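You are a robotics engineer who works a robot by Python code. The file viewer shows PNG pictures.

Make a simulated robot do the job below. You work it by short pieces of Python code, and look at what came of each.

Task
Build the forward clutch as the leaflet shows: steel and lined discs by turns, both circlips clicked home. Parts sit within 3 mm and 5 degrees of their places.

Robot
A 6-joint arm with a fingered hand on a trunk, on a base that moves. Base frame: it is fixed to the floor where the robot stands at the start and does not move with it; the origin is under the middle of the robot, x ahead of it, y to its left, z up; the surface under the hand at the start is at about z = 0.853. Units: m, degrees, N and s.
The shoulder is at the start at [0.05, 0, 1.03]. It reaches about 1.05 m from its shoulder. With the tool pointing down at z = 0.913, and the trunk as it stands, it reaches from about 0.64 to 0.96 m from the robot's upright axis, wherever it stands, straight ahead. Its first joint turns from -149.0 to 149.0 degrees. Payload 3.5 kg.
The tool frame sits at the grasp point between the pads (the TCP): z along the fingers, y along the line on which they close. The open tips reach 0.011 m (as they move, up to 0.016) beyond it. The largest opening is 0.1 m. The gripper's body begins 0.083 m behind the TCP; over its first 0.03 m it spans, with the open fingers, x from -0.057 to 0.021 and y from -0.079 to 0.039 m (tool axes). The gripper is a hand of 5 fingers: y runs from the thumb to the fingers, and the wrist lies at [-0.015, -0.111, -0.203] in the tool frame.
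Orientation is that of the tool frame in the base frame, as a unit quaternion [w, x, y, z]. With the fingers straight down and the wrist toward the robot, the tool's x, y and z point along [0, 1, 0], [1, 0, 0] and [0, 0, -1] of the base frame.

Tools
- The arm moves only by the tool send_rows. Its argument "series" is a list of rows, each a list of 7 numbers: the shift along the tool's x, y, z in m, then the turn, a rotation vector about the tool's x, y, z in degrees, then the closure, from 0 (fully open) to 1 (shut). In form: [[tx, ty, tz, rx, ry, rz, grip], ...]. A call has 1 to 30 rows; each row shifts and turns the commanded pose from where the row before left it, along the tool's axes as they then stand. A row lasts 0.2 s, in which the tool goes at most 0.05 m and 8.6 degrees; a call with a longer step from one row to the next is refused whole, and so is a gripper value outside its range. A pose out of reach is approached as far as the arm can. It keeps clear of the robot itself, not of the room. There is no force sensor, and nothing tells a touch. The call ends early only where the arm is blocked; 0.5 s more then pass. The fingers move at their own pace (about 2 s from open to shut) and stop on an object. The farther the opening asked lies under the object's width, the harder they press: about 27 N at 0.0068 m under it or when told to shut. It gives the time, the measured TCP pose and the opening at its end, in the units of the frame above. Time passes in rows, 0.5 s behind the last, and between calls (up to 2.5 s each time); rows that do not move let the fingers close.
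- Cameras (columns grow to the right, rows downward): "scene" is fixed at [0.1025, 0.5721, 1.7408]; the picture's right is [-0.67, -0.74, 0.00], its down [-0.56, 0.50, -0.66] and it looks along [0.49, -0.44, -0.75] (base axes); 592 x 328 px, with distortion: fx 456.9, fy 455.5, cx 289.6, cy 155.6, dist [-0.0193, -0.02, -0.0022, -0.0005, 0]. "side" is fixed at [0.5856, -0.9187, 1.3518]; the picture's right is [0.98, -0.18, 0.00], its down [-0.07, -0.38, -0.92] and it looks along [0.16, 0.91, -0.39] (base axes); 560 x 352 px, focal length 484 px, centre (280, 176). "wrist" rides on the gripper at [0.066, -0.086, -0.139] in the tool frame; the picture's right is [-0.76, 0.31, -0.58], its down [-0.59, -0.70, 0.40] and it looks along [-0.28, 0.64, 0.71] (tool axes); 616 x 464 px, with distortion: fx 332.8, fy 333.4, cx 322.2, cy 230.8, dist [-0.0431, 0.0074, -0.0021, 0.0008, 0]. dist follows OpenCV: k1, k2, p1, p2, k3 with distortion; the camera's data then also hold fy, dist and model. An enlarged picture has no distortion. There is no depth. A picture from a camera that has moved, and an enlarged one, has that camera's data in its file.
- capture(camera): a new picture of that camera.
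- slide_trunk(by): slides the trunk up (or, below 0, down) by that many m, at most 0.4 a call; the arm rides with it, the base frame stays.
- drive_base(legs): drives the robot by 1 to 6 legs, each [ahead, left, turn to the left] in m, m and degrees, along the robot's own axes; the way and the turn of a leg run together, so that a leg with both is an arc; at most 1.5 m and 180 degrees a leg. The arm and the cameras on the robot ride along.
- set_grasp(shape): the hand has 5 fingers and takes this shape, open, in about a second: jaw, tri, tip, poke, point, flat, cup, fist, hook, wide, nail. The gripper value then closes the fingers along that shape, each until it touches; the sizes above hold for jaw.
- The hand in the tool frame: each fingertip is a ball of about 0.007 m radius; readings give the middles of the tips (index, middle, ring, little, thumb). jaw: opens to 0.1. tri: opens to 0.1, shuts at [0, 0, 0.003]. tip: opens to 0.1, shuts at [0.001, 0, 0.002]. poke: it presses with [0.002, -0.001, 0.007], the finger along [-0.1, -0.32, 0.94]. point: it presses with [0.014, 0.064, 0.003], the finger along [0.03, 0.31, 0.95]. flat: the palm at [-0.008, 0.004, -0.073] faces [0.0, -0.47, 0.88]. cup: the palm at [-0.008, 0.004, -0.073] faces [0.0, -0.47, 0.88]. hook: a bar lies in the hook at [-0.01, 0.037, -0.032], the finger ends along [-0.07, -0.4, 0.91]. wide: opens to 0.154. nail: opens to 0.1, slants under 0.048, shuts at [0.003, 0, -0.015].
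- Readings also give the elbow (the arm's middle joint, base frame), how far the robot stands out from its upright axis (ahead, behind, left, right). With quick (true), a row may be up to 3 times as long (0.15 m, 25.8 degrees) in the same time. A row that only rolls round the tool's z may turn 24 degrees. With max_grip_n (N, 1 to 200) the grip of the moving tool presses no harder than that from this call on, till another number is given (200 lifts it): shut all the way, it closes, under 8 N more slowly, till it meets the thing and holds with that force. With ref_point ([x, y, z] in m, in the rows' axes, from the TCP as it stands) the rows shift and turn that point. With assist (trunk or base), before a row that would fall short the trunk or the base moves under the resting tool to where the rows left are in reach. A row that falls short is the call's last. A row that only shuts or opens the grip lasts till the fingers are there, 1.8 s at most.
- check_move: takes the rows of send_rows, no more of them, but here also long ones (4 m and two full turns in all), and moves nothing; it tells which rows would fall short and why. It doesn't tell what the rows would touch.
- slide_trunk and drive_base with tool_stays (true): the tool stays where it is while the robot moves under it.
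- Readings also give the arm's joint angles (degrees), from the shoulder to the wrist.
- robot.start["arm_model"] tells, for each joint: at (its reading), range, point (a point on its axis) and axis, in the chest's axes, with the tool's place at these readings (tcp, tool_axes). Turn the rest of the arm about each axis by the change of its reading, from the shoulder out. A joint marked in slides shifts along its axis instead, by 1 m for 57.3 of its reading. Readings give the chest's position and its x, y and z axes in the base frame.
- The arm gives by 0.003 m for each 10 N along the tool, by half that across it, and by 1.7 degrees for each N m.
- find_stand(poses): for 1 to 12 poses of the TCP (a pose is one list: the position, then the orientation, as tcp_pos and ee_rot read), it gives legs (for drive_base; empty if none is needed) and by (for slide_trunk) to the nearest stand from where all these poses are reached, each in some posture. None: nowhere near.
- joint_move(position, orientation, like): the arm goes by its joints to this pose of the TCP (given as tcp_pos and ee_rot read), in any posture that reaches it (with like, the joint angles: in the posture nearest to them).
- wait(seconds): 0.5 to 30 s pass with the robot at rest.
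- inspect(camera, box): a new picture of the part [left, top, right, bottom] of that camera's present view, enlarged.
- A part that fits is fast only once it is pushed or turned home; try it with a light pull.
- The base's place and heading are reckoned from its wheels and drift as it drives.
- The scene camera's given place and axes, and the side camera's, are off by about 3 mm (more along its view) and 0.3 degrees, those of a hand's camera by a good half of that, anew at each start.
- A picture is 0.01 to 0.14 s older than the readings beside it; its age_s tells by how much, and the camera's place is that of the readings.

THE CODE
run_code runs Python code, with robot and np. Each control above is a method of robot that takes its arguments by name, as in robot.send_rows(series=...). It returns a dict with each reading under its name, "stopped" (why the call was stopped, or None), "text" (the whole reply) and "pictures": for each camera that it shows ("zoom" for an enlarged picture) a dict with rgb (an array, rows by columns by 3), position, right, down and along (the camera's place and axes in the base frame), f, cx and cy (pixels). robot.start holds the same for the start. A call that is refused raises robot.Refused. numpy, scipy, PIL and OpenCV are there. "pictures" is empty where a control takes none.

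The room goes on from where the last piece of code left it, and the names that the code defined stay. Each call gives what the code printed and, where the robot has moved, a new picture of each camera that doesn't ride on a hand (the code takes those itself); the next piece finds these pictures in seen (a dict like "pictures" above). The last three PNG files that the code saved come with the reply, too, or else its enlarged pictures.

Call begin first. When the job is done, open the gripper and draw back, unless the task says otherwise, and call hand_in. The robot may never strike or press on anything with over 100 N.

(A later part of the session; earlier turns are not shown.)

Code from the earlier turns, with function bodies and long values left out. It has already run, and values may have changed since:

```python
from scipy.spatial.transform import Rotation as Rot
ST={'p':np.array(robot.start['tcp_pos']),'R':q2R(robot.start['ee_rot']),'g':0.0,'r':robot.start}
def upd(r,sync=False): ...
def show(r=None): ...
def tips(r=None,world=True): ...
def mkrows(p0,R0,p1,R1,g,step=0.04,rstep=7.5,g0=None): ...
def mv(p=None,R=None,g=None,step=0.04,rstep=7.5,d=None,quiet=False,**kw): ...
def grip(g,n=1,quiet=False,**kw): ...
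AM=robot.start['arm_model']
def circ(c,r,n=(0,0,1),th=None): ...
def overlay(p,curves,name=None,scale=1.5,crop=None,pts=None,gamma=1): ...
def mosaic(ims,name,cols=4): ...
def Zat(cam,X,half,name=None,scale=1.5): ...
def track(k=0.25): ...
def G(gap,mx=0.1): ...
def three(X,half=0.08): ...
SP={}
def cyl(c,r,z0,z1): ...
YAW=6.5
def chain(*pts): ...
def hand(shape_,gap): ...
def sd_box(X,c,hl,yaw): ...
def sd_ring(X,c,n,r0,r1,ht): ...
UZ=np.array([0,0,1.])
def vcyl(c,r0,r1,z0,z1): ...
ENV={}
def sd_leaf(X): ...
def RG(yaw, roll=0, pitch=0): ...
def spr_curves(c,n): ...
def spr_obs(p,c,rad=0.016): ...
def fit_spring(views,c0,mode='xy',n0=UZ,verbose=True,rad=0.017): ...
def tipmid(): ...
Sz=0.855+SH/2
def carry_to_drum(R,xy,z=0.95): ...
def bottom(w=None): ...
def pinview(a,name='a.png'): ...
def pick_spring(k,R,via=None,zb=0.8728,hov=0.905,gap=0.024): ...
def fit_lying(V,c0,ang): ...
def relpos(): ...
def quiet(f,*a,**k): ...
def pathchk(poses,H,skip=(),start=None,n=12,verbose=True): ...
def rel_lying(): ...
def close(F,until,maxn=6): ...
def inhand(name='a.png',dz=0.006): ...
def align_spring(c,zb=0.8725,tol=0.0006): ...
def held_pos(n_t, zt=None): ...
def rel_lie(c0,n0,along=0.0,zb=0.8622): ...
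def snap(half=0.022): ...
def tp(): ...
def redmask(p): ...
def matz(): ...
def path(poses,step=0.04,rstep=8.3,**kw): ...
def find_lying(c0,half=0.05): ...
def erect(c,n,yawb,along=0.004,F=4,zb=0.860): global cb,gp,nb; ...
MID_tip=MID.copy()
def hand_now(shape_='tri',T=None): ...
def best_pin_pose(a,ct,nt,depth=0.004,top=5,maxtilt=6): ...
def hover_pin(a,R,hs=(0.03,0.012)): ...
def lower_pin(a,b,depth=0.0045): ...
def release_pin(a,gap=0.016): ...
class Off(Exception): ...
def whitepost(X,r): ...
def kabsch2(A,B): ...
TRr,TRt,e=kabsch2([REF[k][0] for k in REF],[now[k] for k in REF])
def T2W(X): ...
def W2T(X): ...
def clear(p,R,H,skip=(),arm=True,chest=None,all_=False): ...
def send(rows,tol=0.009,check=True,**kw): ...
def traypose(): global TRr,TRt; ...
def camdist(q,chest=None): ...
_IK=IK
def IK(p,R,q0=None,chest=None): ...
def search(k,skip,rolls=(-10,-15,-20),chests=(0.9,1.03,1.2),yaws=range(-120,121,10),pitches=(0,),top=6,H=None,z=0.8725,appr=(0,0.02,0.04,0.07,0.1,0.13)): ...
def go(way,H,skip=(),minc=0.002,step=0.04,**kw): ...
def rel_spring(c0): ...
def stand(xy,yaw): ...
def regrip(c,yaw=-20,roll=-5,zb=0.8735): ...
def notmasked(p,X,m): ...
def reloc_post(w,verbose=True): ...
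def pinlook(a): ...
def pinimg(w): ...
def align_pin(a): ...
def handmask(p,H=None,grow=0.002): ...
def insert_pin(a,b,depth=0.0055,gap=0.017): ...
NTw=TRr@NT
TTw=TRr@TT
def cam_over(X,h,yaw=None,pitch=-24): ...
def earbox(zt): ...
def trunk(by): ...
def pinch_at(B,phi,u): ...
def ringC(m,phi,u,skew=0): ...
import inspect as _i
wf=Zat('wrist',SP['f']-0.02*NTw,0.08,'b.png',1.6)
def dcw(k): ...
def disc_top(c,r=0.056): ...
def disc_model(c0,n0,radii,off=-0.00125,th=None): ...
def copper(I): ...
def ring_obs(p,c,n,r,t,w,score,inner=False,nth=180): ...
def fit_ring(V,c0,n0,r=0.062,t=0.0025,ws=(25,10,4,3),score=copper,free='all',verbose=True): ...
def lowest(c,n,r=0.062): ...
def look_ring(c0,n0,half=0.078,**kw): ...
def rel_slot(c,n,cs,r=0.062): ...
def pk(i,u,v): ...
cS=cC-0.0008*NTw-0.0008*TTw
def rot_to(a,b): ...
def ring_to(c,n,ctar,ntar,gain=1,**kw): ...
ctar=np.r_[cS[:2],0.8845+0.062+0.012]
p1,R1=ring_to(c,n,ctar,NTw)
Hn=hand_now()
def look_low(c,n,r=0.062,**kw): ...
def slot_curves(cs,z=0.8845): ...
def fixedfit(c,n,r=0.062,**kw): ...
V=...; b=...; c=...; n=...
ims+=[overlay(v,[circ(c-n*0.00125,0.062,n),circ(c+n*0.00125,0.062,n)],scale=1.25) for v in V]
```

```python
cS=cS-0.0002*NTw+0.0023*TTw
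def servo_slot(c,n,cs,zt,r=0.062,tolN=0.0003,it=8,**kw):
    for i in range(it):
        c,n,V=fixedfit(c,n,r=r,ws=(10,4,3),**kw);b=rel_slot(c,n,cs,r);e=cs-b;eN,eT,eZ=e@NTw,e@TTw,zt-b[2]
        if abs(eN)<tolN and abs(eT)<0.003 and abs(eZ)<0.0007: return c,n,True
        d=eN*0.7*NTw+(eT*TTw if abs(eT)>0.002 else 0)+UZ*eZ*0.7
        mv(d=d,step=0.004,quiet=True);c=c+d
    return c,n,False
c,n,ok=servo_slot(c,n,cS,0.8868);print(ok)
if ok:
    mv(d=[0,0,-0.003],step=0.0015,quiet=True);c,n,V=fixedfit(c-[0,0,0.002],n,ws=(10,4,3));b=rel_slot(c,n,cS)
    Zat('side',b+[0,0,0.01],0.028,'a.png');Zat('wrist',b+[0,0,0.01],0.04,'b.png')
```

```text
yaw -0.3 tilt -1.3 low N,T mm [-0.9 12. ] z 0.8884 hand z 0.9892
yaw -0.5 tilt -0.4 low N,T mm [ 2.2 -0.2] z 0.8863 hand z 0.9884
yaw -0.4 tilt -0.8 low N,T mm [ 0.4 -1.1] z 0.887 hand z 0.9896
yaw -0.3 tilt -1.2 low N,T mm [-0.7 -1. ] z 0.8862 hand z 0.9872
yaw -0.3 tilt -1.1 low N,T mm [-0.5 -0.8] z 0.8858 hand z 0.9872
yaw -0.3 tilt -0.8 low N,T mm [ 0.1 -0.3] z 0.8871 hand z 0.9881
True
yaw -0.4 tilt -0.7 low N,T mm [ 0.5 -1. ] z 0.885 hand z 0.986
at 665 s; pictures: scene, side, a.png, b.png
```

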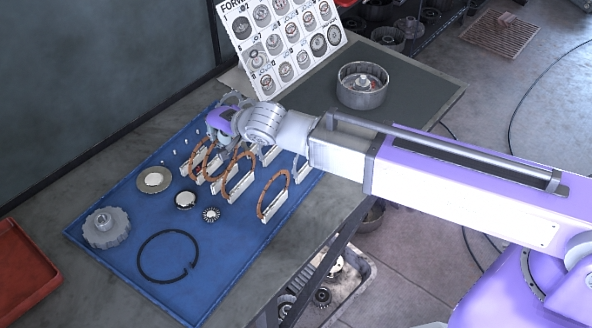

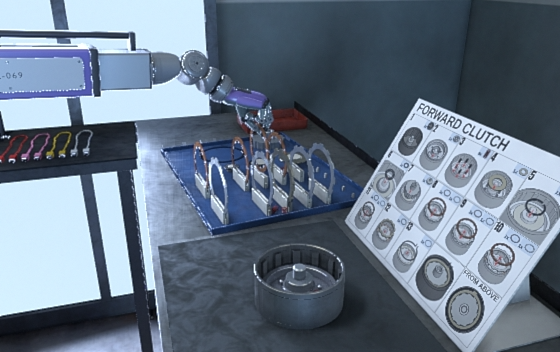

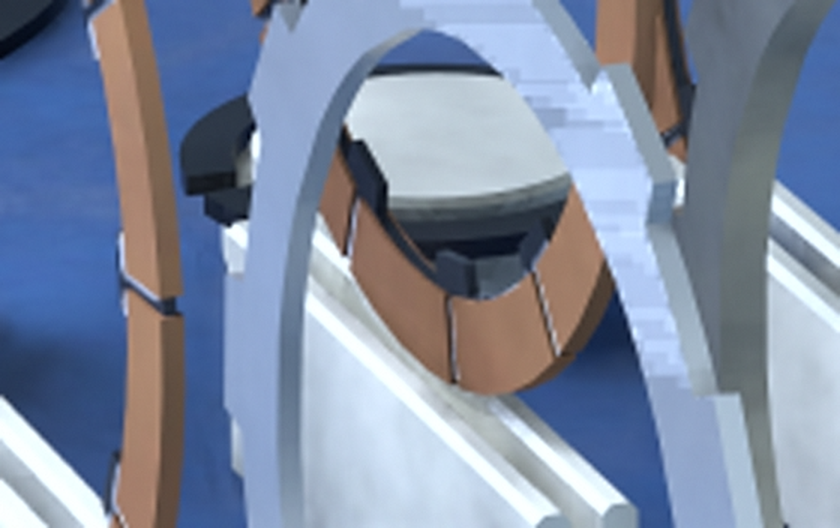

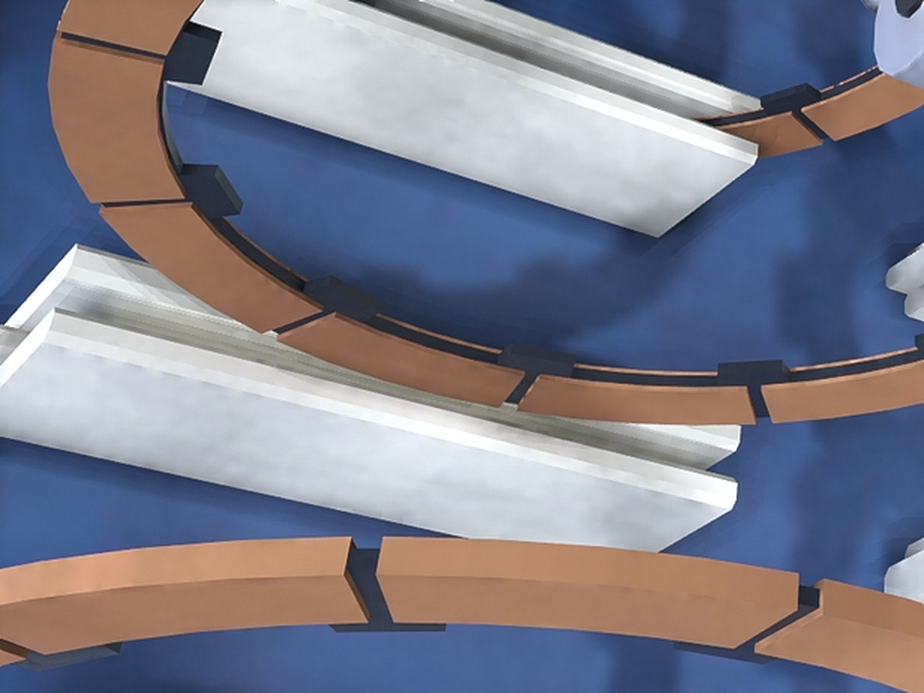

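```python
mv(d=-0.0004*NTw,quiet=True);c,n,V=fixedfit(c,n,ws=(10,4,3));b=rel_slot(c,n,cS)
for i in range(4):
    z0=b[2];mv(d=[0,0,-0.002 if i<2 else -0.004],step=0.001,quiet=True);c,n,V=fixedfit(c-[0,0,0.002],n,ws=(10,4,3));b=rel_slot(c,n,cS)
    if z0-b[2]<0.0008: print('not following');break
Zat('side',b+[0,0,0.01],0.028,'a.png');Zat('wrist',b+[0,0,0.01],0.04,'b.png');
```

```text
yaw -0.4 tilt -0.8 low N,T mm [ 0.5 -0.4] z 0.8847 hand z 0.986
yaw -0.2 tilt -0.8 low N,T mm [ 0.3 -1.7] z 0.8828 hand z 0.9835
yaw -0.3 tilt -0.7 low N,T mm [-0.  -1.1] z 0.8801 hand z 0.9813
yaw -0.3 tilt -1.1 low N,T mm [ 0.  -1.1] z 0.8772 hand z 0.9782
yaw -0.3 tilt -0.4 low N,T mm [-0.  -0.6] z 0.8725 hand z 0.9742
at 669 s; pictures: scene, side, a.png, b.png
```

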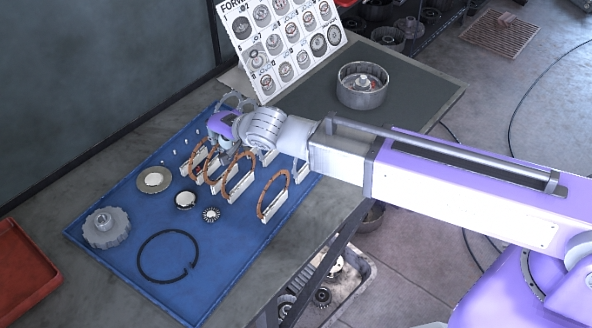

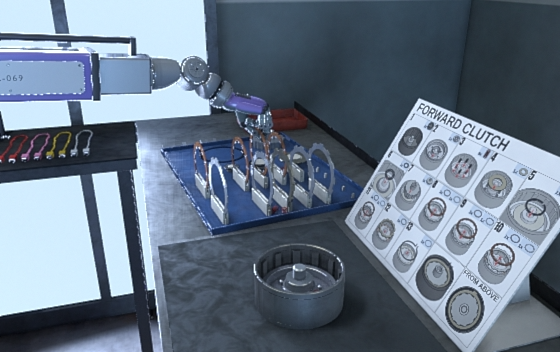

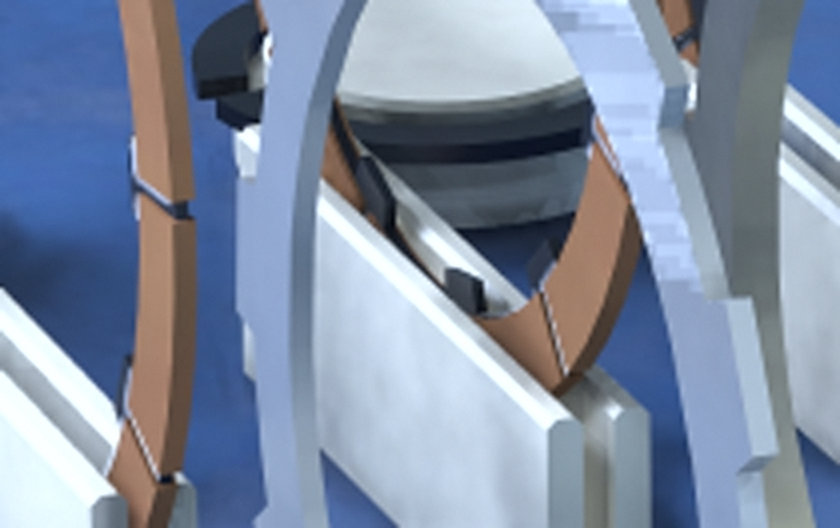

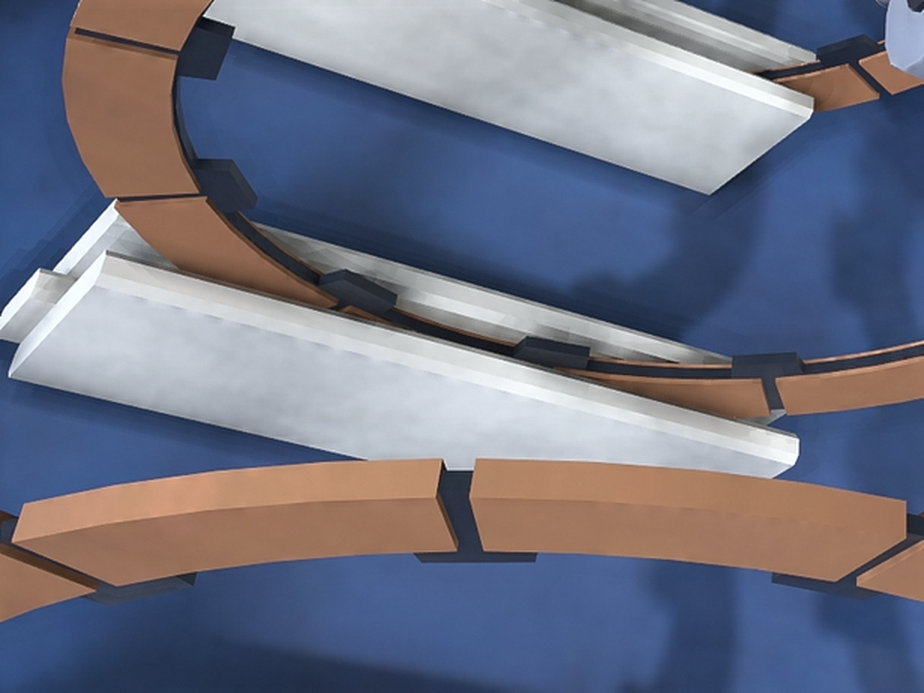

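```python
Ho=hand('tri',0.017)
for dz in (0.008,0.012,0.015): print(dz,clear(ST['p']-[0,0,dz]-0.003*NTw,ST['R'],Ho,skip=('L4',),all_=True)[:2])
mv(d=[0,0,-0.011],step=0.002,quiet=True);c,n,V=fixedfit(c-[0,0,0.011],n,ws=(10,4,3));b=rel_slot(c,n,cS)
print('plane offset',(c-ST['mp'])@NTw)
grip(G(0.008),2,max_grip_n=200,quiet=True);tp()
mv(d=-0.002*NTw,g=G(0.017),quiet=True);grip(G(0.017),2,quiet=True);tp()
c,n,V=fixedfit(c-[0,0,0.005],n,ws=(10,4,3));b=rel_slot(c,n,cS)
print('tips off plane mm',np.round((tips()[[0,1,4]]-c)@n*1000,1))
three(ST['mp']+[0,0,0.01],0.04);
```

```text
0.008 [(0.0046, 'L2', (0, -33, -36)), (0.0188, 'L3', (-9, 27, -15))]
0.012 [(0.0022, 'L2', (0, -33, -36)), (0.0173, 'L3', (-10, 32, -21))]
0.015 [(0.0003, 'L2', (0, -36, -42)), (0.0162, 'L3', (-10, 32, -21))]
yaw -0.2 tilt -0.2 low N,T mm [ 0.2 -1.8] z 0.8616 hand z 0.9633
plane offset -0.006001386668124997
672.3 gap 0.0082 idx [ 9.4 10.8  2.8] thumb [  0.5 -11.2   2.1] mid [-7.5 10.5  3.1]
673.5 gap 0.0169 idx [ 9.2 16.3  3.7] thumb [ -0.1 -15.7   2.8] mid [-7.7 14.6  2.7]
yaw 0.1 tilt -2.0 low N,T mm [ 0.1 -5. ] z 0.8552 hand z 0.9617
tips off plane mm [ 19.4  13.7 -12.7]
at 674 s; pictures: scene, side, 1262_zoom.png, 1263_zoom.png, 1264_zoom.png
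```

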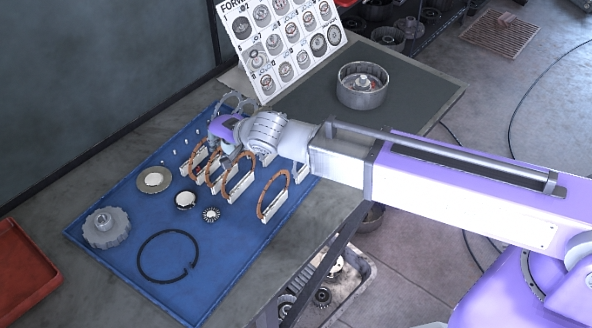

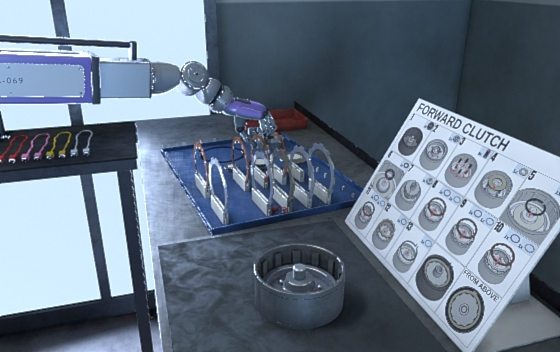

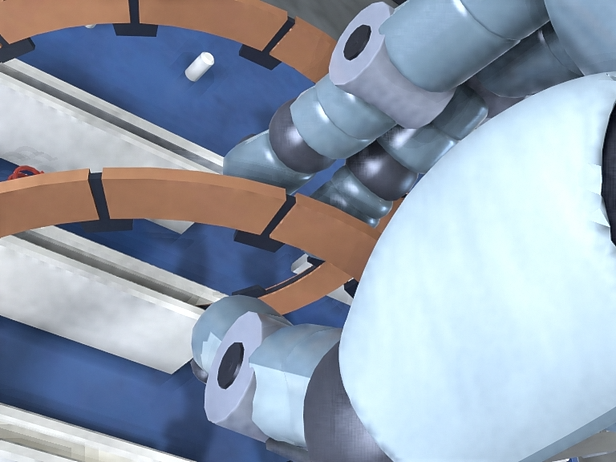

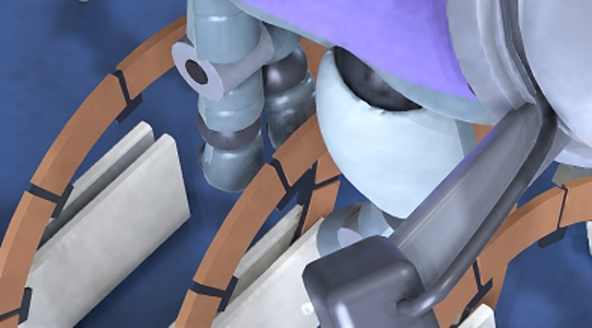

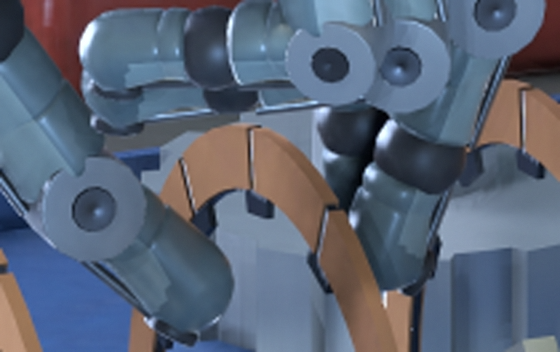

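```python
mv(d=[0,0,0.03],step=0.006,quiet=True);mv(d=[0,0,0.06],quiet=True);track()
c,n,V=fixedfit(c,n,ws=(10,4,3));b=rel_slot(c,n,cS)
NT0=TRr.T@NTw
def ringenv(cw,r0,r1,ht=0.0015): 
    ct_=W2T(np.array(cw)[None])[0];return lambda X:sd_ring(X,ct_,NT0,r0,r1,ht)
ENV['L4']=ringenv(c,0.047,0.062,0.002);L4now=c.copy()
V=[Zat('scene',SP['f'],0.03),Zat('side',SP['f'],0.03),wf]
cf,_=fit_spring(V,np.r_[SP['f'][:2],Sz]);print(cf,(cf-cS)@NTw,(cf-cS)@TTw)
SP['f']=cf
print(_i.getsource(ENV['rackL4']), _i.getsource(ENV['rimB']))
print('tip');search('f',(),rolls=(-5,-15,-25,5,15),pitches=(0,-15,-30),top=6,appr=(0,0.01,0.02))
print('tri');search('f',(),rolls=(-5,-15,5),pitches=(0,-15,-30),top=6,appr=(0,0.01,0.02),H=hand('tri',0.021))
```

```text
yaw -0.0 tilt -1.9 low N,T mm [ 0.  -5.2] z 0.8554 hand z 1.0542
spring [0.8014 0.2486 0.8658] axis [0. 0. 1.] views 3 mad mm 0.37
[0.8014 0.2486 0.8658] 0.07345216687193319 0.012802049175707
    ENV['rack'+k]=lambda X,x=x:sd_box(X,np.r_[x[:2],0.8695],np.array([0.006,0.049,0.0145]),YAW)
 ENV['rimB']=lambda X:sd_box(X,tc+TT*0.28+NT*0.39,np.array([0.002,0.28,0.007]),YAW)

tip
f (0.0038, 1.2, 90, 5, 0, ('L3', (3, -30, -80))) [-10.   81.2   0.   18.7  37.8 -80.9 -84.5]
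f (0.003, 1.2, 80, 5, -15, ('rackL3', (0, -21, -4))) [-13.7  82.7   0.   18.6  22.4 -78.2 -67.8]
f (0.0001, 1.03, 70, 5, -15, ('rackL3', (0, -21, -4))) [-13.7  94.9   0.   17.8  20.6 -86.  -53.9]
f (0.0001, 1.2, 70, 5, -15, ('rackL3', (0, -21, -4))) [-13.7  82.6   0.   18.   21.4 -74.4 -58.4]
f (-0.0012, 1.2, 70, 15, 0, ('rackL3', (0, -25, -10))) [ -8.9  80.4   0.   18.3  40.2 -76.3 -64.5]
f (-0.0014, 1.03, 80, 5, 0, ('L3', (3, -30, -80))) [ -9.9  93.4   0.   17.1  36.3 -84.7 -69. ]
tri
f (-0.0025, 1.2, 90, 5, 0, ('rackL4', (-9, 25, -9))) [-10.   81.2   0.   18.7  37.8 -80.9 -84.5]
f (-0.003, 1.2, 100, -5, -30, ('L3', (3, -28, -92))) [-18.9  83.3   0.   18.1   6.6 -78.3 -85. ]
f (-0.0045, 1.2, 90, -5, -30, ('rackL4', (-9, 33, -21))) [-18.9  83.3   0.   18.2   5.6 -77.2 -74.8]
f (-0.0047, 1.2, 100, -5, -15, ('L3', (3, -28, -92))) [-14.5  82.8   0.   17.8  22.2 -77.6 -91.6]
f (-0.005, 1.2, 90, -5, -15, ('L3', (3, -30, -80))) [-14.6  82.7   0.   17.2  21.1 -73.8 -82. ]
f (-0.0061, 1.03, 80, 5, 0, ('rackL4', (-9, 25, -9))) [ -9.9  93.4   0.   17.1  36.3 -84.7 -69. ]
at 676 s; pictures: scene, side, 1271_zoom.png, 1272_zoom.png, 1273_zoom.png
```

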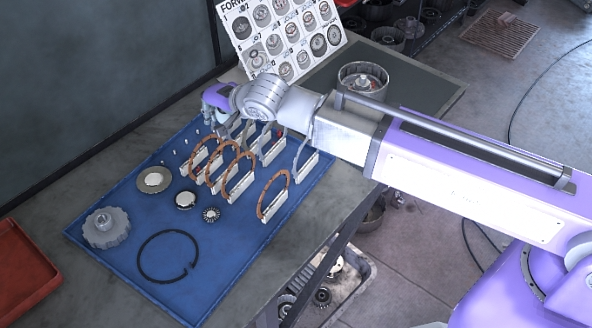

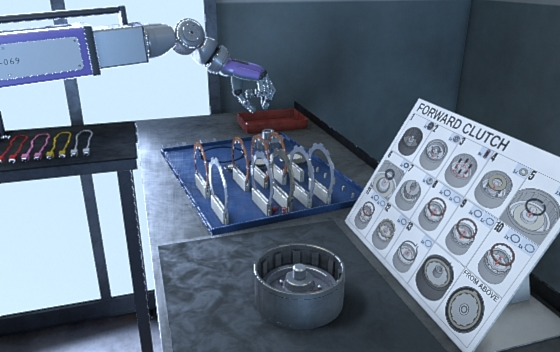

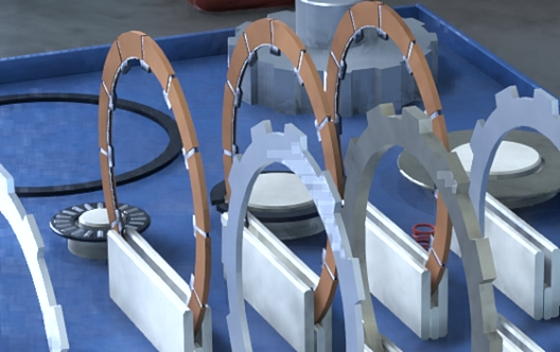

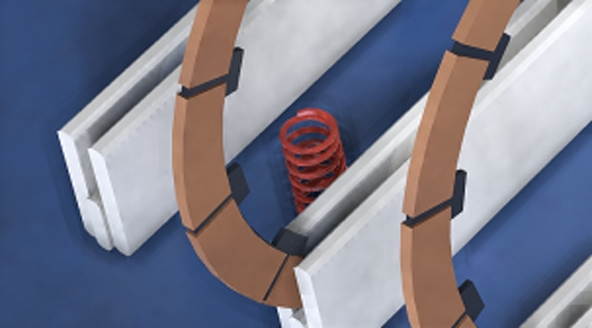

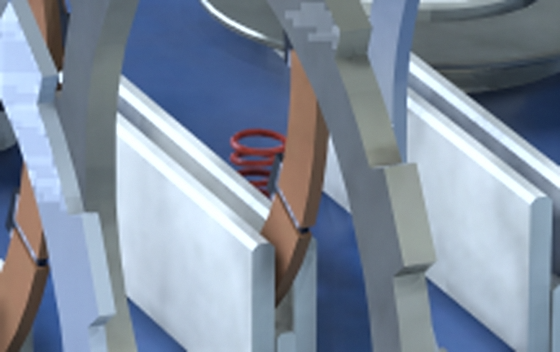

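```python
def rackenv(cw):
    ct_=W2T(np.r_[cw[:2],0.870][None])[0];return lambda X:sd_box(X,ct_,np.array([0.0058,0.047,0.0153]),YAW)
for k,o in (('L2',-0.05),('C',0),('L3',0.05),('L4',0.1),('L1',-0.15)): ENV['rack'+k]=rackenv(cS+o*NTw)
ENV['L3']=ringenv(np.r_[cS[:2],0.9175]+0.05*NTw,0.047,0.062,0.0013)
SPW=cf.copy()
def search2(c,H,skip,yaws,rolls,pitches,chests,z=0.8735,M=np.array([0,0.0017,0.003]),appr=(0,0.01,0.02,0.04,0.06,0.08,0.1,0.12),top=6):
    out=[]
    for yaw in yaws:
        for roll in rolls:
            for pit in pitches:
                R=RG(yaw,roll,pit);p=np.r_[c[:2],z]-R@M
                cl=min(clear(p+[0,0,dz],R,H,skip=skip+('table',),chest=[0,0,chests[-1]]) for dz in appr);out.append((cl[0],yaw,roll,pit,cl[1:],p,R))
    out.sort(key=lambda o:-o[0]);n=0
    for o in out:
        for ch in chests:
            q,ok=IK(o[5],o[6],chest=[0,0,ch]);q2,ok2=IK(o[5]+[0,0,appr[-1]],o[6],q,chest=[0,0,ch])
            if ok and ok2: print(o[:5],ch,q,q2[5]);n+=1;break
        if n>=top: break
search2(cf,hand('tri',0.02),('spf',),(90,95,100,105,110),(4,7,10,13),(-10,-5,0,5),(1.2,1.3,1.4))
search2(cf,hand('tip',0.02),('spf',),(80,90,95,100,105,110),(4,7,10,13),(-10,0,5),(1.2,1.3,1.4),M=MID_tip)
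```

```text
(0.0034, 80, 7, -10, ('rackL3', (0, -21, -4))) 1.2 [-12.2  82.3   0.   18.6  27.9 -78.4 -69.6] -86.1
(0.0026, 80, 4, -10, ('L3', (0, -39, -48))) 1.2 [-12.6  82.3   0.   18.   27.1 -76.1 -71. ] -83.8
(0.0023, 80, 10, 0, ('rackL3', (0, -24, -10))) 1.2 [ -9.5  80.9   0.   18.6  38.7 -78.9 -74.2] -85.6
(0.0018, 80, 10, 5, ('rackL3', (0, -24, -10))) 1.2 [ -8.3  80.1   0.   18.4  43.8 -78.3 -77.3] -84.6
(0.0012, 80, 7, 0, ('L3', (0, -39, -48))) 1.2 [ -9.8  81.    0.   18.   38.1 -76.4 -75.6] -83.3
(-0.0008, 80, 7, 5, ('L3', (3, -30, -80))) 1.2 [ -8.6  80.2   0.   17.8  43.3 -75.9 -78.8] -82.3
at 676 s; pictures: none, as the robot has not moved
```

```python
def search3(c,H,skip,yaws,rolls,pitches,chests=(1.2,1.35),z=0.8735,M=np.array([0,0.0017,0.003]),appr=(0,0.01,0.02,0.04,0.06,0.08,0.1,0.12),top=8):
    out=[]
    for yaw in yaws:
        for roll in rolls:
            for pit in pitches:
                R=RG(yaw,roll,pit);p=np.r_[c[:2],z]-R@M
                cl=min(clear(p+[0,0,dz],R,H,skip=skip+('table',),chest=[0,0,chests[-1]]) for dz in appr);out.append((cl[0],yaw,roll,pit,cl[1:],p,R))
    out.sort(key=lambda o:-o[0])
    for o in out[:top]:
        s=''
        for ch in chests:
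            q,ok=_IK(o[5],o[6],chest=[0,0,ch]);s+=f' | {ch} {ok} j5-7 {q[4:]} cam {camdist(q)[1]}'
        print(o[:5],s)
search3(cf,hand('tri',0.02),('spf',),(90,95,100,105,110,120),(4,7,10,13),(-10,-5,0,5,15))
search3(cf,hand('tri',0.02),('spf',),(-90,-85,-80,-75,-70,-60),(-20,-25,-30,-35),(-10,0,10,20),chests=(1.03,1.2),appr=(0,))
search3(cf,hand('tip',0.02),('spf',),(-90,-85,-80,-75,-70,-60),(-20,-25,-30,-35),(-10,0,10,20),chests=(1.03,1.2),appr=(0,),M=MID_tip)
print(ST['r']['text'])
```

```text
(0.0027, 100, 4, 5, ('rackL4', (-9, 25, -9)))  | 1.2 False j5-7 [ 42.  -87.  -94.6] cam 0.0673 | 1.35 False j5-7 [  42.8  -79.7 -101.3] cam 0.0786
(0.0025, 100, 4, 0, ('rackL4', (-9, 25, -9)))  | 1.2 False j5-7 [ 37.1 -86.3 -92.7] cam 0.0674 | 1.35 False j5-7 [ 38.  -78.4 -98.8] cam 0.0789
(0.002, 100, 7, 5, ('rackL4', (-9, 25, -9)))  | 1.2 False j5-7 [ 41.8 -89.4 -92.8] cam 0.0634 | 1.35 False j5-7 [ 42.3 -82.1 -99.4] cam 0.0752
(0.0017, 105, 13, 5, ('rackL3', (9, 17, 3)))  | 1.2 False j5-7 [ 40.7 -97.1 -92.6] cam 0.0528 | 1.35 False j5-7 [ 40.3 -90.  -98.7] cam 0.0656
(0.0016, 100, 7, 0, ('rackL4', (-9, 29, -15)))  | 1.2 False j5-7 [ 37.1 -88.7 -90.9] cam 0.0636 | 1.35 False j5-7 [ 37.6 -80.8 -96.8] cam 0.0756
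(0.0016, 105, 7, -10, ('rackL3', (8, 17, 3)))  | 1.2 False j5-7 [ 26.9 -90.  -91. ] cam 0.0618 | 1.35 False j5-7 [ 27.2 -81.2 -95.5] cam 0.0746
(0.0016, 105, 7, -5, ('rackL3', (8, 17, 3)))  | 1.2 False j5-7 [ 31.6 -90.7 -92.8] cam 0.0617 | 1.35 False j5-7 [ 31.9 -82.3 -98. ] cam 0.0744
(0.0016, 105, 7, 0, ('rackL3', (9, 17, 3)))  | 1.2 False j5-7 [ 36.4 -91.6 -94.6] cam 0.0614 | 1.35 False j5-7 [  36.6  -83.7 -100.3] cam 0.0739
(-0.0002, -80, -25, 10, ('rackL4', (9, 20, -17)))  | 1.03 False j5-7 [ -44.5 -122.7   86.4] cam 0.1017 | 1.2 False j5-7 [ -40.5 -114.7   94.7] cam 0.1017
(-0.0004, -85, -25, 0, ('rackL3', (-9, 17, 4)))  | 1.03 False j5-7 [ -33.  -123.1   90.1] cam 0.1017 | 1.2 False j5-7 [ -29.9 -113.9   96.5] cam 0.1017
(-0.0011, -75, -25, 10, ('rackL4', (9, 19, -17)))  | 1.03 False j5-7 [ -46.3 -119.6   82.8] cam 0.1017 | 1.2 False j5-7 [ -42.6 -111.8   91.2] cam 0.1017
(-0.0012, -75, -30, 20, ('rackL4', (9, 18, -11)))  | 1.03 False j5-7 [ -56.2 -124.6   80.3] cam 0.1017 | 1.2 False j5-7 [ -51.  -118.3   90.3] cam 0.1017
(-0.0015, -80, -25, 20, ('rackL4', (0, -30, -23)))  | 1.03 False j5-7 [ -53.9 -124.8   86.5] cam 0.1017 | 1.2 False j5-7 [ -48.8 -118.1   96.2] cam 0.1017
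(-0.0016, -90, -25, 0, ('rackL3', (-9, 17, 4)))  | 1.03 False j5-7 [ -30.6 -125.4   94.6] cam 0.1017 | 1.2 False j5-7 [ -27.5 -116.   100.7] cam 0.1017
(-0.0017, -85, -30, 0, ('rackL4', (9, 19, -17)))  | 1.03 False j5-7 [ -33.1 -126.5   87. ] cam 0.1017 | 1.2 False j5-7 [ -29.6 -117.4   93.5] cam 0.1017
(-0.0018, -85, -25, 10, ('rackL4', (0, -30, -23)))  | 1.03 False j5-7 [ -42.4 -125.7   90.2] cam 0.1017 | 1.2 False j5-7 [ -38.1 -117.5   98.3] cam 0.1017
(0.0024, -70, -30, 20, ('rackL4', (0, -32, -29)))  | 1.03 False j5-7 [ -57.9 -120.9   77.4] cam 0.1017 | 1.2 False j5-7 [ -53.2 -114.8   87.4] cam 0.1017
(0.0021, -80, -30, 0, ('rackL4', (0, -28, -17)))  | 1.03 False j5-7 [ -35.6 -124.    82.5] cam 0.1017 | 1.2 False j5-7 [ -32.2 -115.1   89.4] cam 0.1017
(0.0021, -70, -30, 10, ('rackL4', (3, 20, -17)))  | 1.03 False j5-7 [ -48.7 -119.7   76. ] cam 0.1017 | 1.2 False j5-7 [ -44.9 -112.2   84.7] cam 0.1017
(0.002, -90, -30, -10, ('L3', (-49, 17, -73)))  | 1.03 False j5-7 [ -21.3 -125.6   91.2] cam 0.1017 | 1.2 False j5-7 [ -19.1 -115.5   95.5] cam 0.1017
(0.002, -75, -25, 0, ('L3', (-49, 16, -67)))  | 1.03 False j5-7 [ -37.  -118.    81.5] cam 0.1017 | 1.2 False j5-7 [ -34.2 -109.    88.5] cam 0.1017
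(0.0019, -85, -30, -10, ('rackL4', (4, 21, -23)))  | 1.03 False j5-7 [ -23.9 -123.9   86.3] cam 0.1017 | 1.2 False j5-7 [ -21.6 -114.    91. ] cam 0.1017
(0.0017, -60, -30, 20, ('L3', (-48, 16, -60)))  | 1.03 False j5-7 [ -60.4 -113.3   72.4] cam 0.1017 | 1.2 False j5-7 [ -56.9 -107.5   82.4] cam 0.1017
(0.0015, -70, -25, 0, ('rackL4', (4, 20, -17)))  | 1.03 False j5-7 [ -38.6 -115.2   77.5] cam 0.1017 | 1.2 False j5-7 [ -36.  -106.4   84.8] cam 0.1017
t: 675.8
tcp_pos: [0.735, 0.2169, 1.0542]
ee_rot: [0.08, 0.699, 0.703, 0.102]
finger_gap: 0.0167
shape: tri
fingertips: [[0.0092, 0.0163, 0.0037], [-0.0077, 0.0146, 0.0027], [-0.0242, -0.0156, -0.041], [-0.0334, -0.0157, -0.049], [-0.0001, -0.0157, 0.0028]]
joint angles: [-20.4, 92.8, 0.0, 4.6, -21.1, -44.3, 29.3]
elbow: [0.4839, 0.1615, 1.2171]
joints allow a turn about the tool's z of: [130.0, -170.0]
trunk travel left (down, up): [-0.69, 0.02]
robot x, y, heading: [0.001, -0.0014, 0.2]
stands out: [0.779, 0.31, 0.31, 0.31]
chest position: [0.0012, -0.0, 1.1933]
chest axes: [[1.0, 0.0, -0.0008], [0.0, 1.0, -0.0011], [0.0008, 0.0011, 1.0]]
at 676 s; pictures: none, as the robot has not moved
```

```python
print(AM['range'])
Hs=hand('tri',0.018);out=[];M=np.array([0,0.0017,0.003])
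for yaw in (91,93,95,97,99,101):
  for roll in (1,3,5,7):
    for pit in (-15,-10,-5,0,5):
      R=RG(yaw,roll,pit);p=np.r_[cf[:2],0.874]-R@M
      q,ok=_IK(p,R,chest=[0,0,1.21])
      if not ok or q[6]<-88.5 or camdist(q)[1]<0.066: continue
      for off in (-0.001,0,0.001):
        cl=min(clear(p+off*NTw+[0,0,dz],R,Hs,skip=('spf','table'),chest=[0,0,1.2]) for dz in (0,0.005,0.01,0.02,0.04,0.06,0.08));out.append((cl[0],yaw,roll,pit,off,cl[1:],q[4:],camdist(q)[1]))
out.sort(key=lambda o:-o[0])
for o in out[:10]: print(o)
```

```text
[[-147.0, 147.0], [38.0, 138.0], [0.0, 0.0], [0.0, 19.0], [-164.0, 164.0], [-115.0, 115.0], [-172.0, 172.0]]
(0.0018, 99, 1, -15, -0.001, ('rackL4', (-9, 32, -21)), array([ 22.3, -81.7, -87.5]), np.float64(0.0716))
(0.0015, 97, 1, -10, -0.001, ('rackL4', (-9, 28, -15)), array([ 27.3, -81. , -88. ]), np.float64(0.0726))
(0.0012, 93, 3, 0, -0.001, ('rackL4', (-9, 24, -9)), array([ 37.7, -80.7, -88.4]), np.float64(0.073))
(0.0009, 95, 3, -5, -0.001, ('rackL4', (-9, 28, -15)), array([ 32.5, -81.7, -87.5]), np.float64(0.0716))
(0.0009, 99, 1, -15, 0, ('rackL4', (-9, 32, -21)), array([ 22.3, -81.7, -87.5]), np.float64(0.0716))
(0.0007, 97, 1, -15, -0.001, ('rackL4', (-9, 32, -21)), array([ 22.3, -81. , -85.7]), np.float64(0.0721))
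(0.0006, 91, 5, 5, -0.001, ('rackL4', (-9, 24, -9)), array([ 42.9, -81.4, -88.3]), np.float64(0.0722))
(0.0006, 95, 1, -10, -0.001, ('rackL4', (-9, 28, -15)), array([ 27.3, -80. , -86.3]), np.float64(0.0735))
(0.0006, 97, 1, -10, 0, ('rackL4', (-9, 28, -15)), array([ 27.3, -81. , -88. ]), np.float64(0.0726))
(0.0005, 91, 3, 0, -0.001, ('L3', (3, -30, -80)), array([ 37.7, -79.5, -86.8]), np.float64(0.0742))
at 676 s; pictures: none, as the robot has not moved
```

```python
out=[]
for yaw in (95,97,99,101,103,105):
  for roll in (0,2,4,6):
    for pit in (-15,-10,-5,0,5):
      R=RG(yaw,roll,pit);p=np.r_[cf[:2],0.874]-R@M
      q,ok=_IK(p,R,chest=[0,0,1.2])
      if q[3]>19.8 or camdist(q)[1]<0.064: continue
      for off in (-0.001,0,0.001):
        cl=min(clear(p+off*NTw+[0,0,dz],R,Hs,skip=('spf','table'),chest=[0,0,1.2]) for dz in (0,0.005,0.01,0.02,0.04,0.06,0.08));out.append((cl[0],yaw,roll,pit,off,cl[1:],q[3:],camdist(q)[1]))
out.sort(key=lambda o:-o[0])
for o in out[:8]: print(o)
print()
for o in [o for o in out if o[6][0]<=18.9][:8]: print(o)
```

```text
(0.003, 103, 2, 0, 0.001, ('rackL3', (9, 16, 3)), array([ 19.5,  37. , -86.5, -96.1]), np.float64(0.0686))
(0.003, 103, 2, 5, 0.001, ('rackL3', (8, 16, 3)), array([ 19.7,  41.8, -87.4, -97.9]), np.float64(0.0684))
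(0.0029, 99, 2, 5, 0, ('rackL4', (-9, 24, -9)), array([ 19.2,  42.2, -84.8, -95.1]), np.float64(0.0702))
(0.0029, 103, 0, -5, 0.001, ('rackL3', (9, 18, -11)), array([ 19. ,  32.2, -84.1, -95.5]), np.float64(0.0712))
(0.0029, 103, 0, 0, 0.001, ('rackL3', (9, 17, -4)), array([ 19.1,  37.2, -84.9, -97.4]), np.float64(0.0711))
(0.0029, 103, 0, 5, 0.001, ('L3', (10, 28, -84)), array([ 19.3,  42. , -85.8, -99.2]), np.float64(0.0709))
(0.0028, 101, 0, 5, 0.001, ('rackL4', (-9, 16, 4)), array([ 19. ,  42.2, -84.5, -97.8]), np.float64(0.0718))
(0.0028, 103, 0, -10, 0.001, ('rackL4', (-9, 28, -15)), array([ 18.9,  27.2, -83.5, -93.5]), np.float64(0.0711))

(0.0028, 103, 0, -10, 0.001, ('rackL4', (-9, 28, -15)), array([ 18.9,  27.2, -83.5, -93.5]), np.float64(0.0711))
(0.0027, 101, 0, -5, 0.001, ('rackL4', (-9, 20, -3)), array([ 18.8,  32.3, -83.1, -93.8]), np.float64(0.0717))
(0.0027, 101, 0, 0, 0.001, ('rackL4', (-9, 20, -2)), array([ 18.9,  37.3, -83.7, -95.9]), np.float64(0.0719))
(0.0026, 103, 0, -15, 0.001, ('rackL4', (-9, 28, -15)), array([ 18.9,  22.2, -83.1, -91.5]), np.float64(0.0709))
(0.0025, 101, 0, -10, 0, ('rackL3', (8, 16, 3)), array([ 18.8,  27.3, -82.6, -91.8]), np.float64(0.0717))
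(0.0025, 101, 0, -5, 0, ('rackL3', (8, 16, 3)), array([ 18.8,  32.3, -83.1, -93.8]), np.float64(0.0717))
(0.0025, 101, 0, 0, 0, ('rackL3', (9, 16, 3)), array([ 18.9,  37.3, -83.7, -95.9]), np.float64(0.0719))
(0.0024, 101, 0, -15, 0, ('rackL4', (-9, 32, -21)), array([ 18.8,  22.2, -82.3, -89.6]), np.float64(0.0714))
at 676 s; pictures: none, as the robot has not moved
```

```python
MID=np.array([0,0.0017,0.003])
grip(G(0.018),2,quiet=True);Hs=hand_now()
Rf=RG(101,1,-2)
def atf(z,yaw,oN=0.001,roll=1,pit=-2):
    R=RG(yaw,roll,pit);return np.r_[cf[:2],z]+oN*NTw-R@MID,R
way=[(np.array([0.78,0.24,1.05]),RG(50,0,0)),atf(1.01,80,0.010),atf(0.95,92,0.007),atf(0.907,101,0.002)]
pathchk(way+[atf(0.874,101)],Hs,skip=('spf','table'))
for p_,R_ in way: q,ok=IK(p_,R_);print(q,ok,camdist(q),clear(p_,R_,Hs))
```

```text
path clearance (0.0025, 'rackL4', (-9, 23, -9), array([0.803, 0.247, 0.877])) IK bad [(array([0.803, 0.247, 0.877]), array([-10.7,  82.2,   0. ,  19. ,  35.2, -84.6, -94.1]))] 1 end q [-10.7  82.2   0.   19.   35.2 -84.6 -94.1]
[-12.3  94.9   0.   11.9  23.8 -66.1 -41.8] True (np.float64(0.036), np.float64(0.095)) (0.0612, 'L3', (0, -16, 3))
[-10.7  91.9   0.   16.9  33.3 -80.7 -71.2] True (np.float64(0.071), np.float64(0.0727)) (0.033, 'L3', (0, -16, 3))
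[-10.6  87.5   0.   18.   35.  -83.9 -83.8] True (np.float64(0.075), np.float64(0.0681)) (0.0142, 'L3', (0, -29, -23))
[-10.7  84.5   0.   18.9  35.1 -86.5 -92.8] True (np.float64(0.076), np.float64(0.0672)) (0.0072, 'L3', (10, 23, -41))
at 676 s; pictures: scene, side
```

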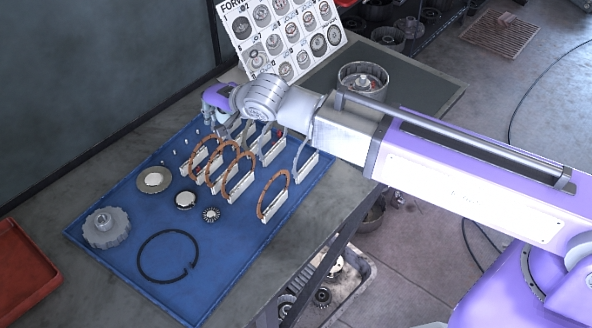

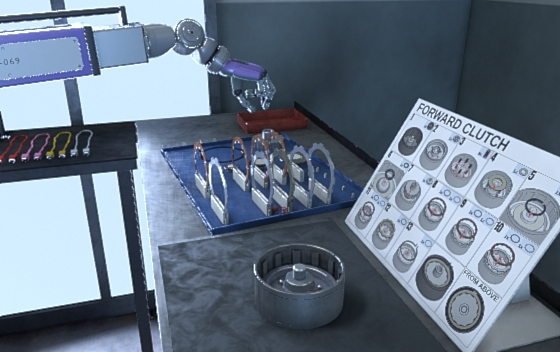

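```python
def atf(z,yaw,oN=0.0005,roll=0.5,pit=-4):
    R=RG(yaw,roll,pit);return np.r_[cf[:2],z]+oN*NTw-R@MID,R
way=[(np.array([0.78,0.24,1.05]),RG(50,0,0)),atf(1.01,80,0.010),atf(0.95,92,0.007),atf(0.907,99,0.002)]
pathchk(way+[atf(0.874,99)],Hs,skip=('spf','table'))
go(way[:2],Hs,skip=('spf',));track();go(way[2:],Hs,skip=('spf',),step=0.015);track();show()
print(robot.check_move(series=mkrows(ST['p'],ST['R'],*atf(0.873,99),ST['g'],0.01))['text'])
V=three(np.r_[cf[:2],0.885],0.045)
mosaic([overlay(v,spr_curves(cf,UZ),scale=1,pts=tips()[[0,1,4]]) for v in V],'a.png',2)
```

```text
path clearance (0.0023, 'rackL4', (-9, 23, -9), array([0.802, 0.247, 0.877])) IK bad [] 0 end q [-11.2  82.4   0.   18.7  33.3 -82.9 -92. ]
path clearance (0.0334, 'L3', (0, -16, 3), array([0.811, 0.25 , 1.013])) IK bad [] 0 end q [-11.3  92.2   0.   16.9  31.1 -80.9 -70.5]
path clearance (0.007, 'L3', (2, -33, -67), array([0.804, 0.248, 0.91 ])) IK bad [] 0 end q [-11.2  84.8   0.   18.5  33.2 -84.8 -90.7]
t 682.2 tcp [0.8033 0.2472 0.9093] err mm [-0.2 -0.3 -0.6] rot err [0.  0.1 0.2] gap 0.0174 J [-11.1, 84.8, 0.0, 18.5, 33.2, -85.0, -91.1] stopped None
every row is in reach
fingertips at the last pose, as now bent (base frame): [[0.791, 0.262, 0.872], [0.807, 0.264, 0.872], [0.828, 0.238, 0.919], [0.837, 0.24, 0.926], [0.804, 0.232, 0.875]]
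at 682 s; pictures: scene, side, a.png
```

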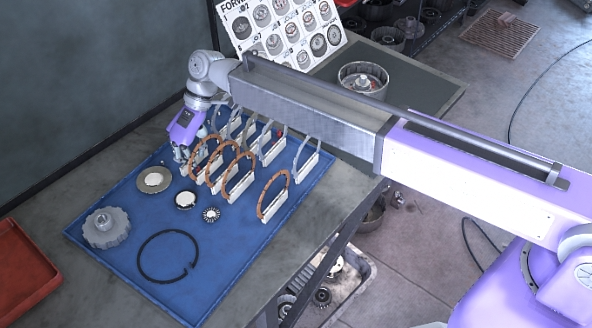

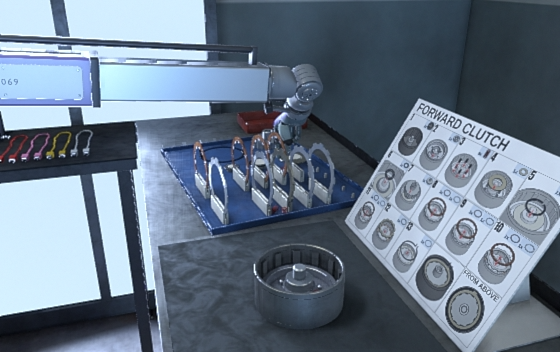

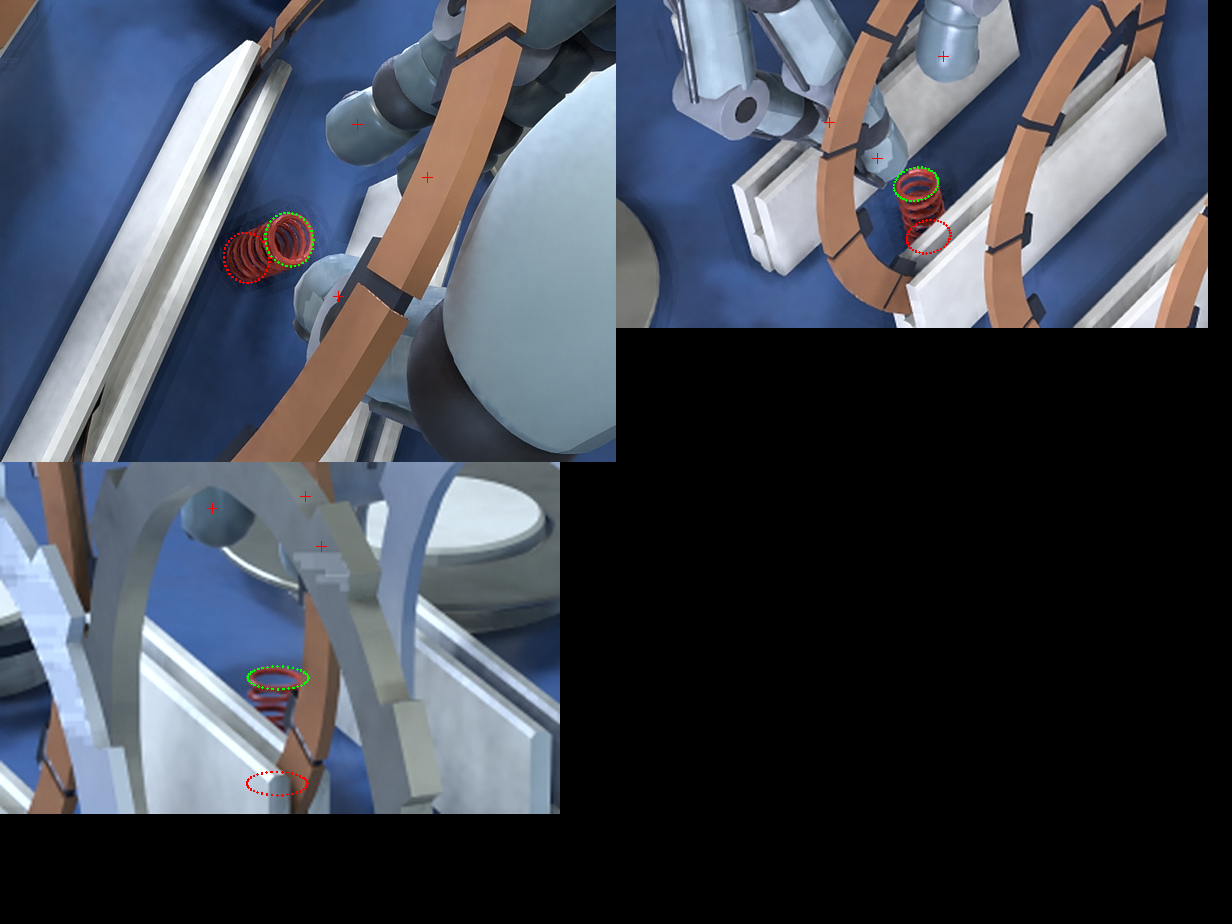

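```python
def step_spring(c,z,gain=0.8,off=np.zeros(3)):
    c,m,w=rel_spring(c)
    mv(d=np.r_[(c+off-m)[:2]*gain,z-m[2]],step=0.003,quiet=True);return c
c=cf.copy()
for z in (0.894,0.884): c=step_spring(c,z,off=0.0005*NTw)
c,m,w=rel_spring(c);print(clear(w['tcp'],w['Rt'],hand_now(),skip=('spf','table'),all_=True));show()
V=three(np.r_[cf[:2],0.88],0.035)
mosaic([overlay(v,spr_curves(c,UZ),scale=1,pts=tips()[[0,1,4]]) for v in V],'a.png',2)
```

```text
spring [0.8019 0.2491] minus pinch mm [-0.6  0.1] pinch z 0.9063
spring [0.8025 0.2487] minus pinch mm [-1.3 -0.9] pinch z 0.8945
spring [0.8023 0.2493] minus pinch mm [0.4 1.3] pinch z 0.8854
[(0.0027, 'rackL3', (9, 16, 4)), (0.0032, 'L3', (3, -30, -80)), (0.0037, 'rackL4', (-8, 16, 3)), (0.0419, 'clip', (9, 16, 4))]
t 685.0 tcp [0.8036 0.2463 0.8884] err mm [ 0.8 -0.8  1.2] rot err [-0.1 -0.  -0.1] gap 0.0174 J [-11.0, 83.3, 0.0, 18.5, 33.2, -83.7, -91.7] stopped None
at 685 s; pictures: scene, side, a.png
```

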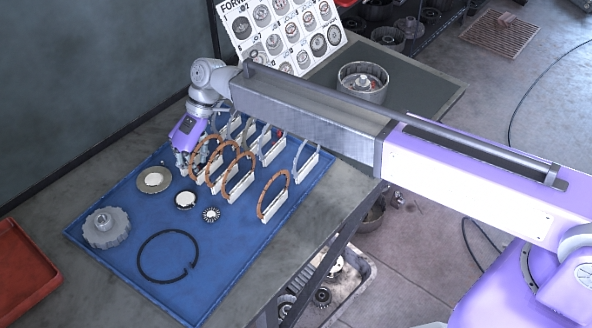

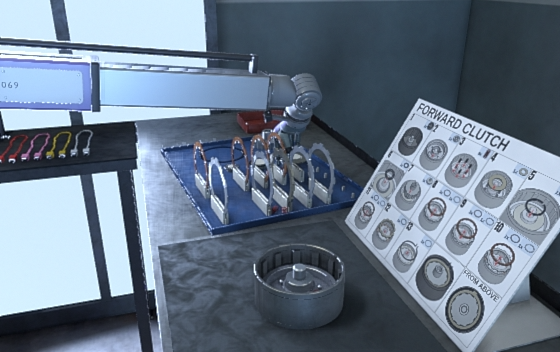

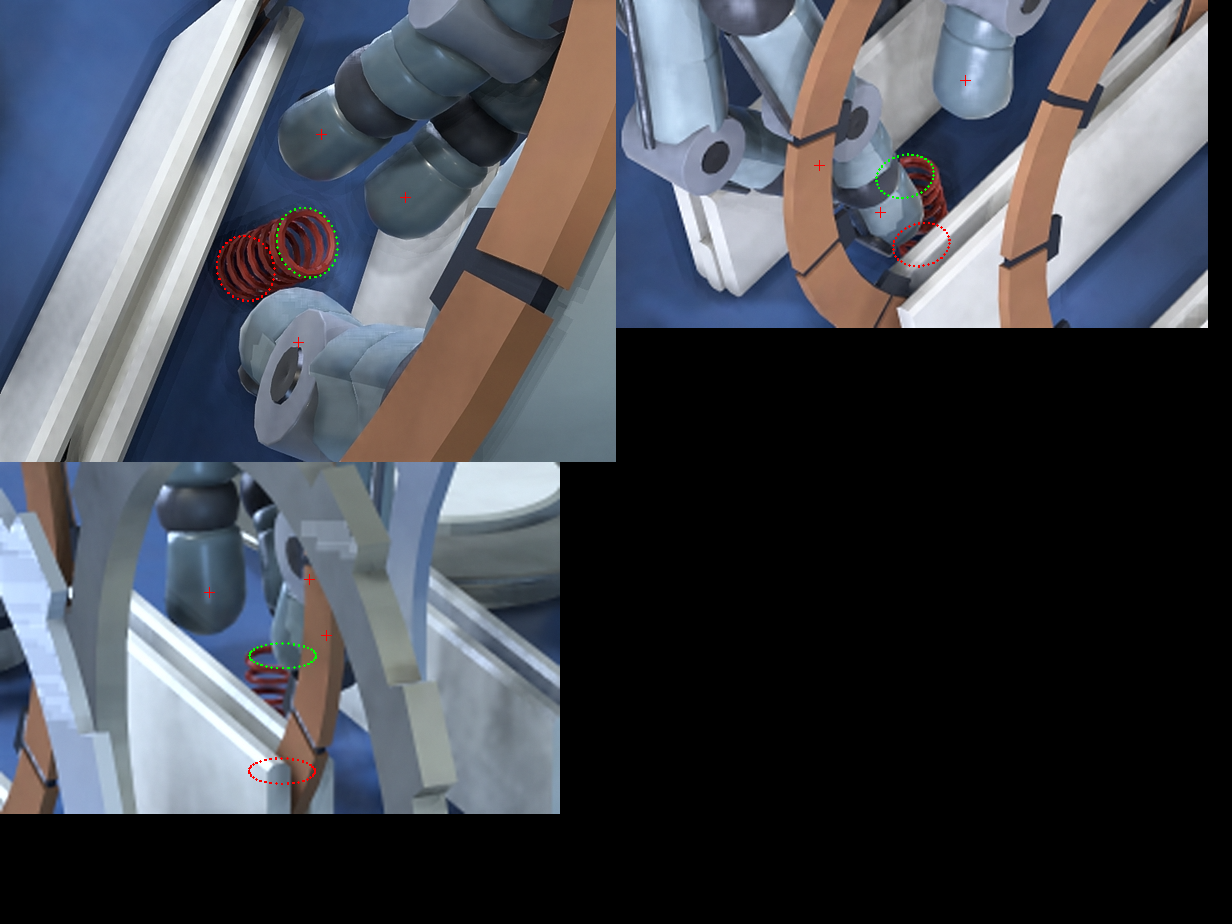

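```python
c,ok=align_spring(c,zb=0.8735,tol=0.0008);print(ok)
if ok:
    for i in range(3): grip(1,n=2,max_grip_n=4,quiet=True);tp()
    mv(d=[0,0,0.006],step=0.003,quiet=True);tp()
V=three(np.r_[cf[:2],0.875],0.03)
```

```text
err tool mm [-0.2  0.1] z 0.8731
True
687.7 gap 0.0107 idx [ 9.1 11.7  2.6] thumb [ -0.4 -12.1   3. ] mid [-8.3 10.3  4. ]
688.8 gap 0.0047 idx [ 9.  12.1  2.6] thumb [ 0.2 -7.2  1.6] mid [-8.4  2.2  3. ]
689.4 gap 0.0043 idx [ 9.  12.1  2.6] thumb [ 0.2 -7.2  1.6] mid [-8.4  2.2  3. ]
690.2 gap 0.0043 idx [ 9.  12.1  2.6] thumb [ 0.2 -7.2  1.6] mid [-8.4  2.2  3. ]
at 690 s; pictures: scene, side, 1310_zoom.png, 1311_zoom.png, 1312_zoom.png
```

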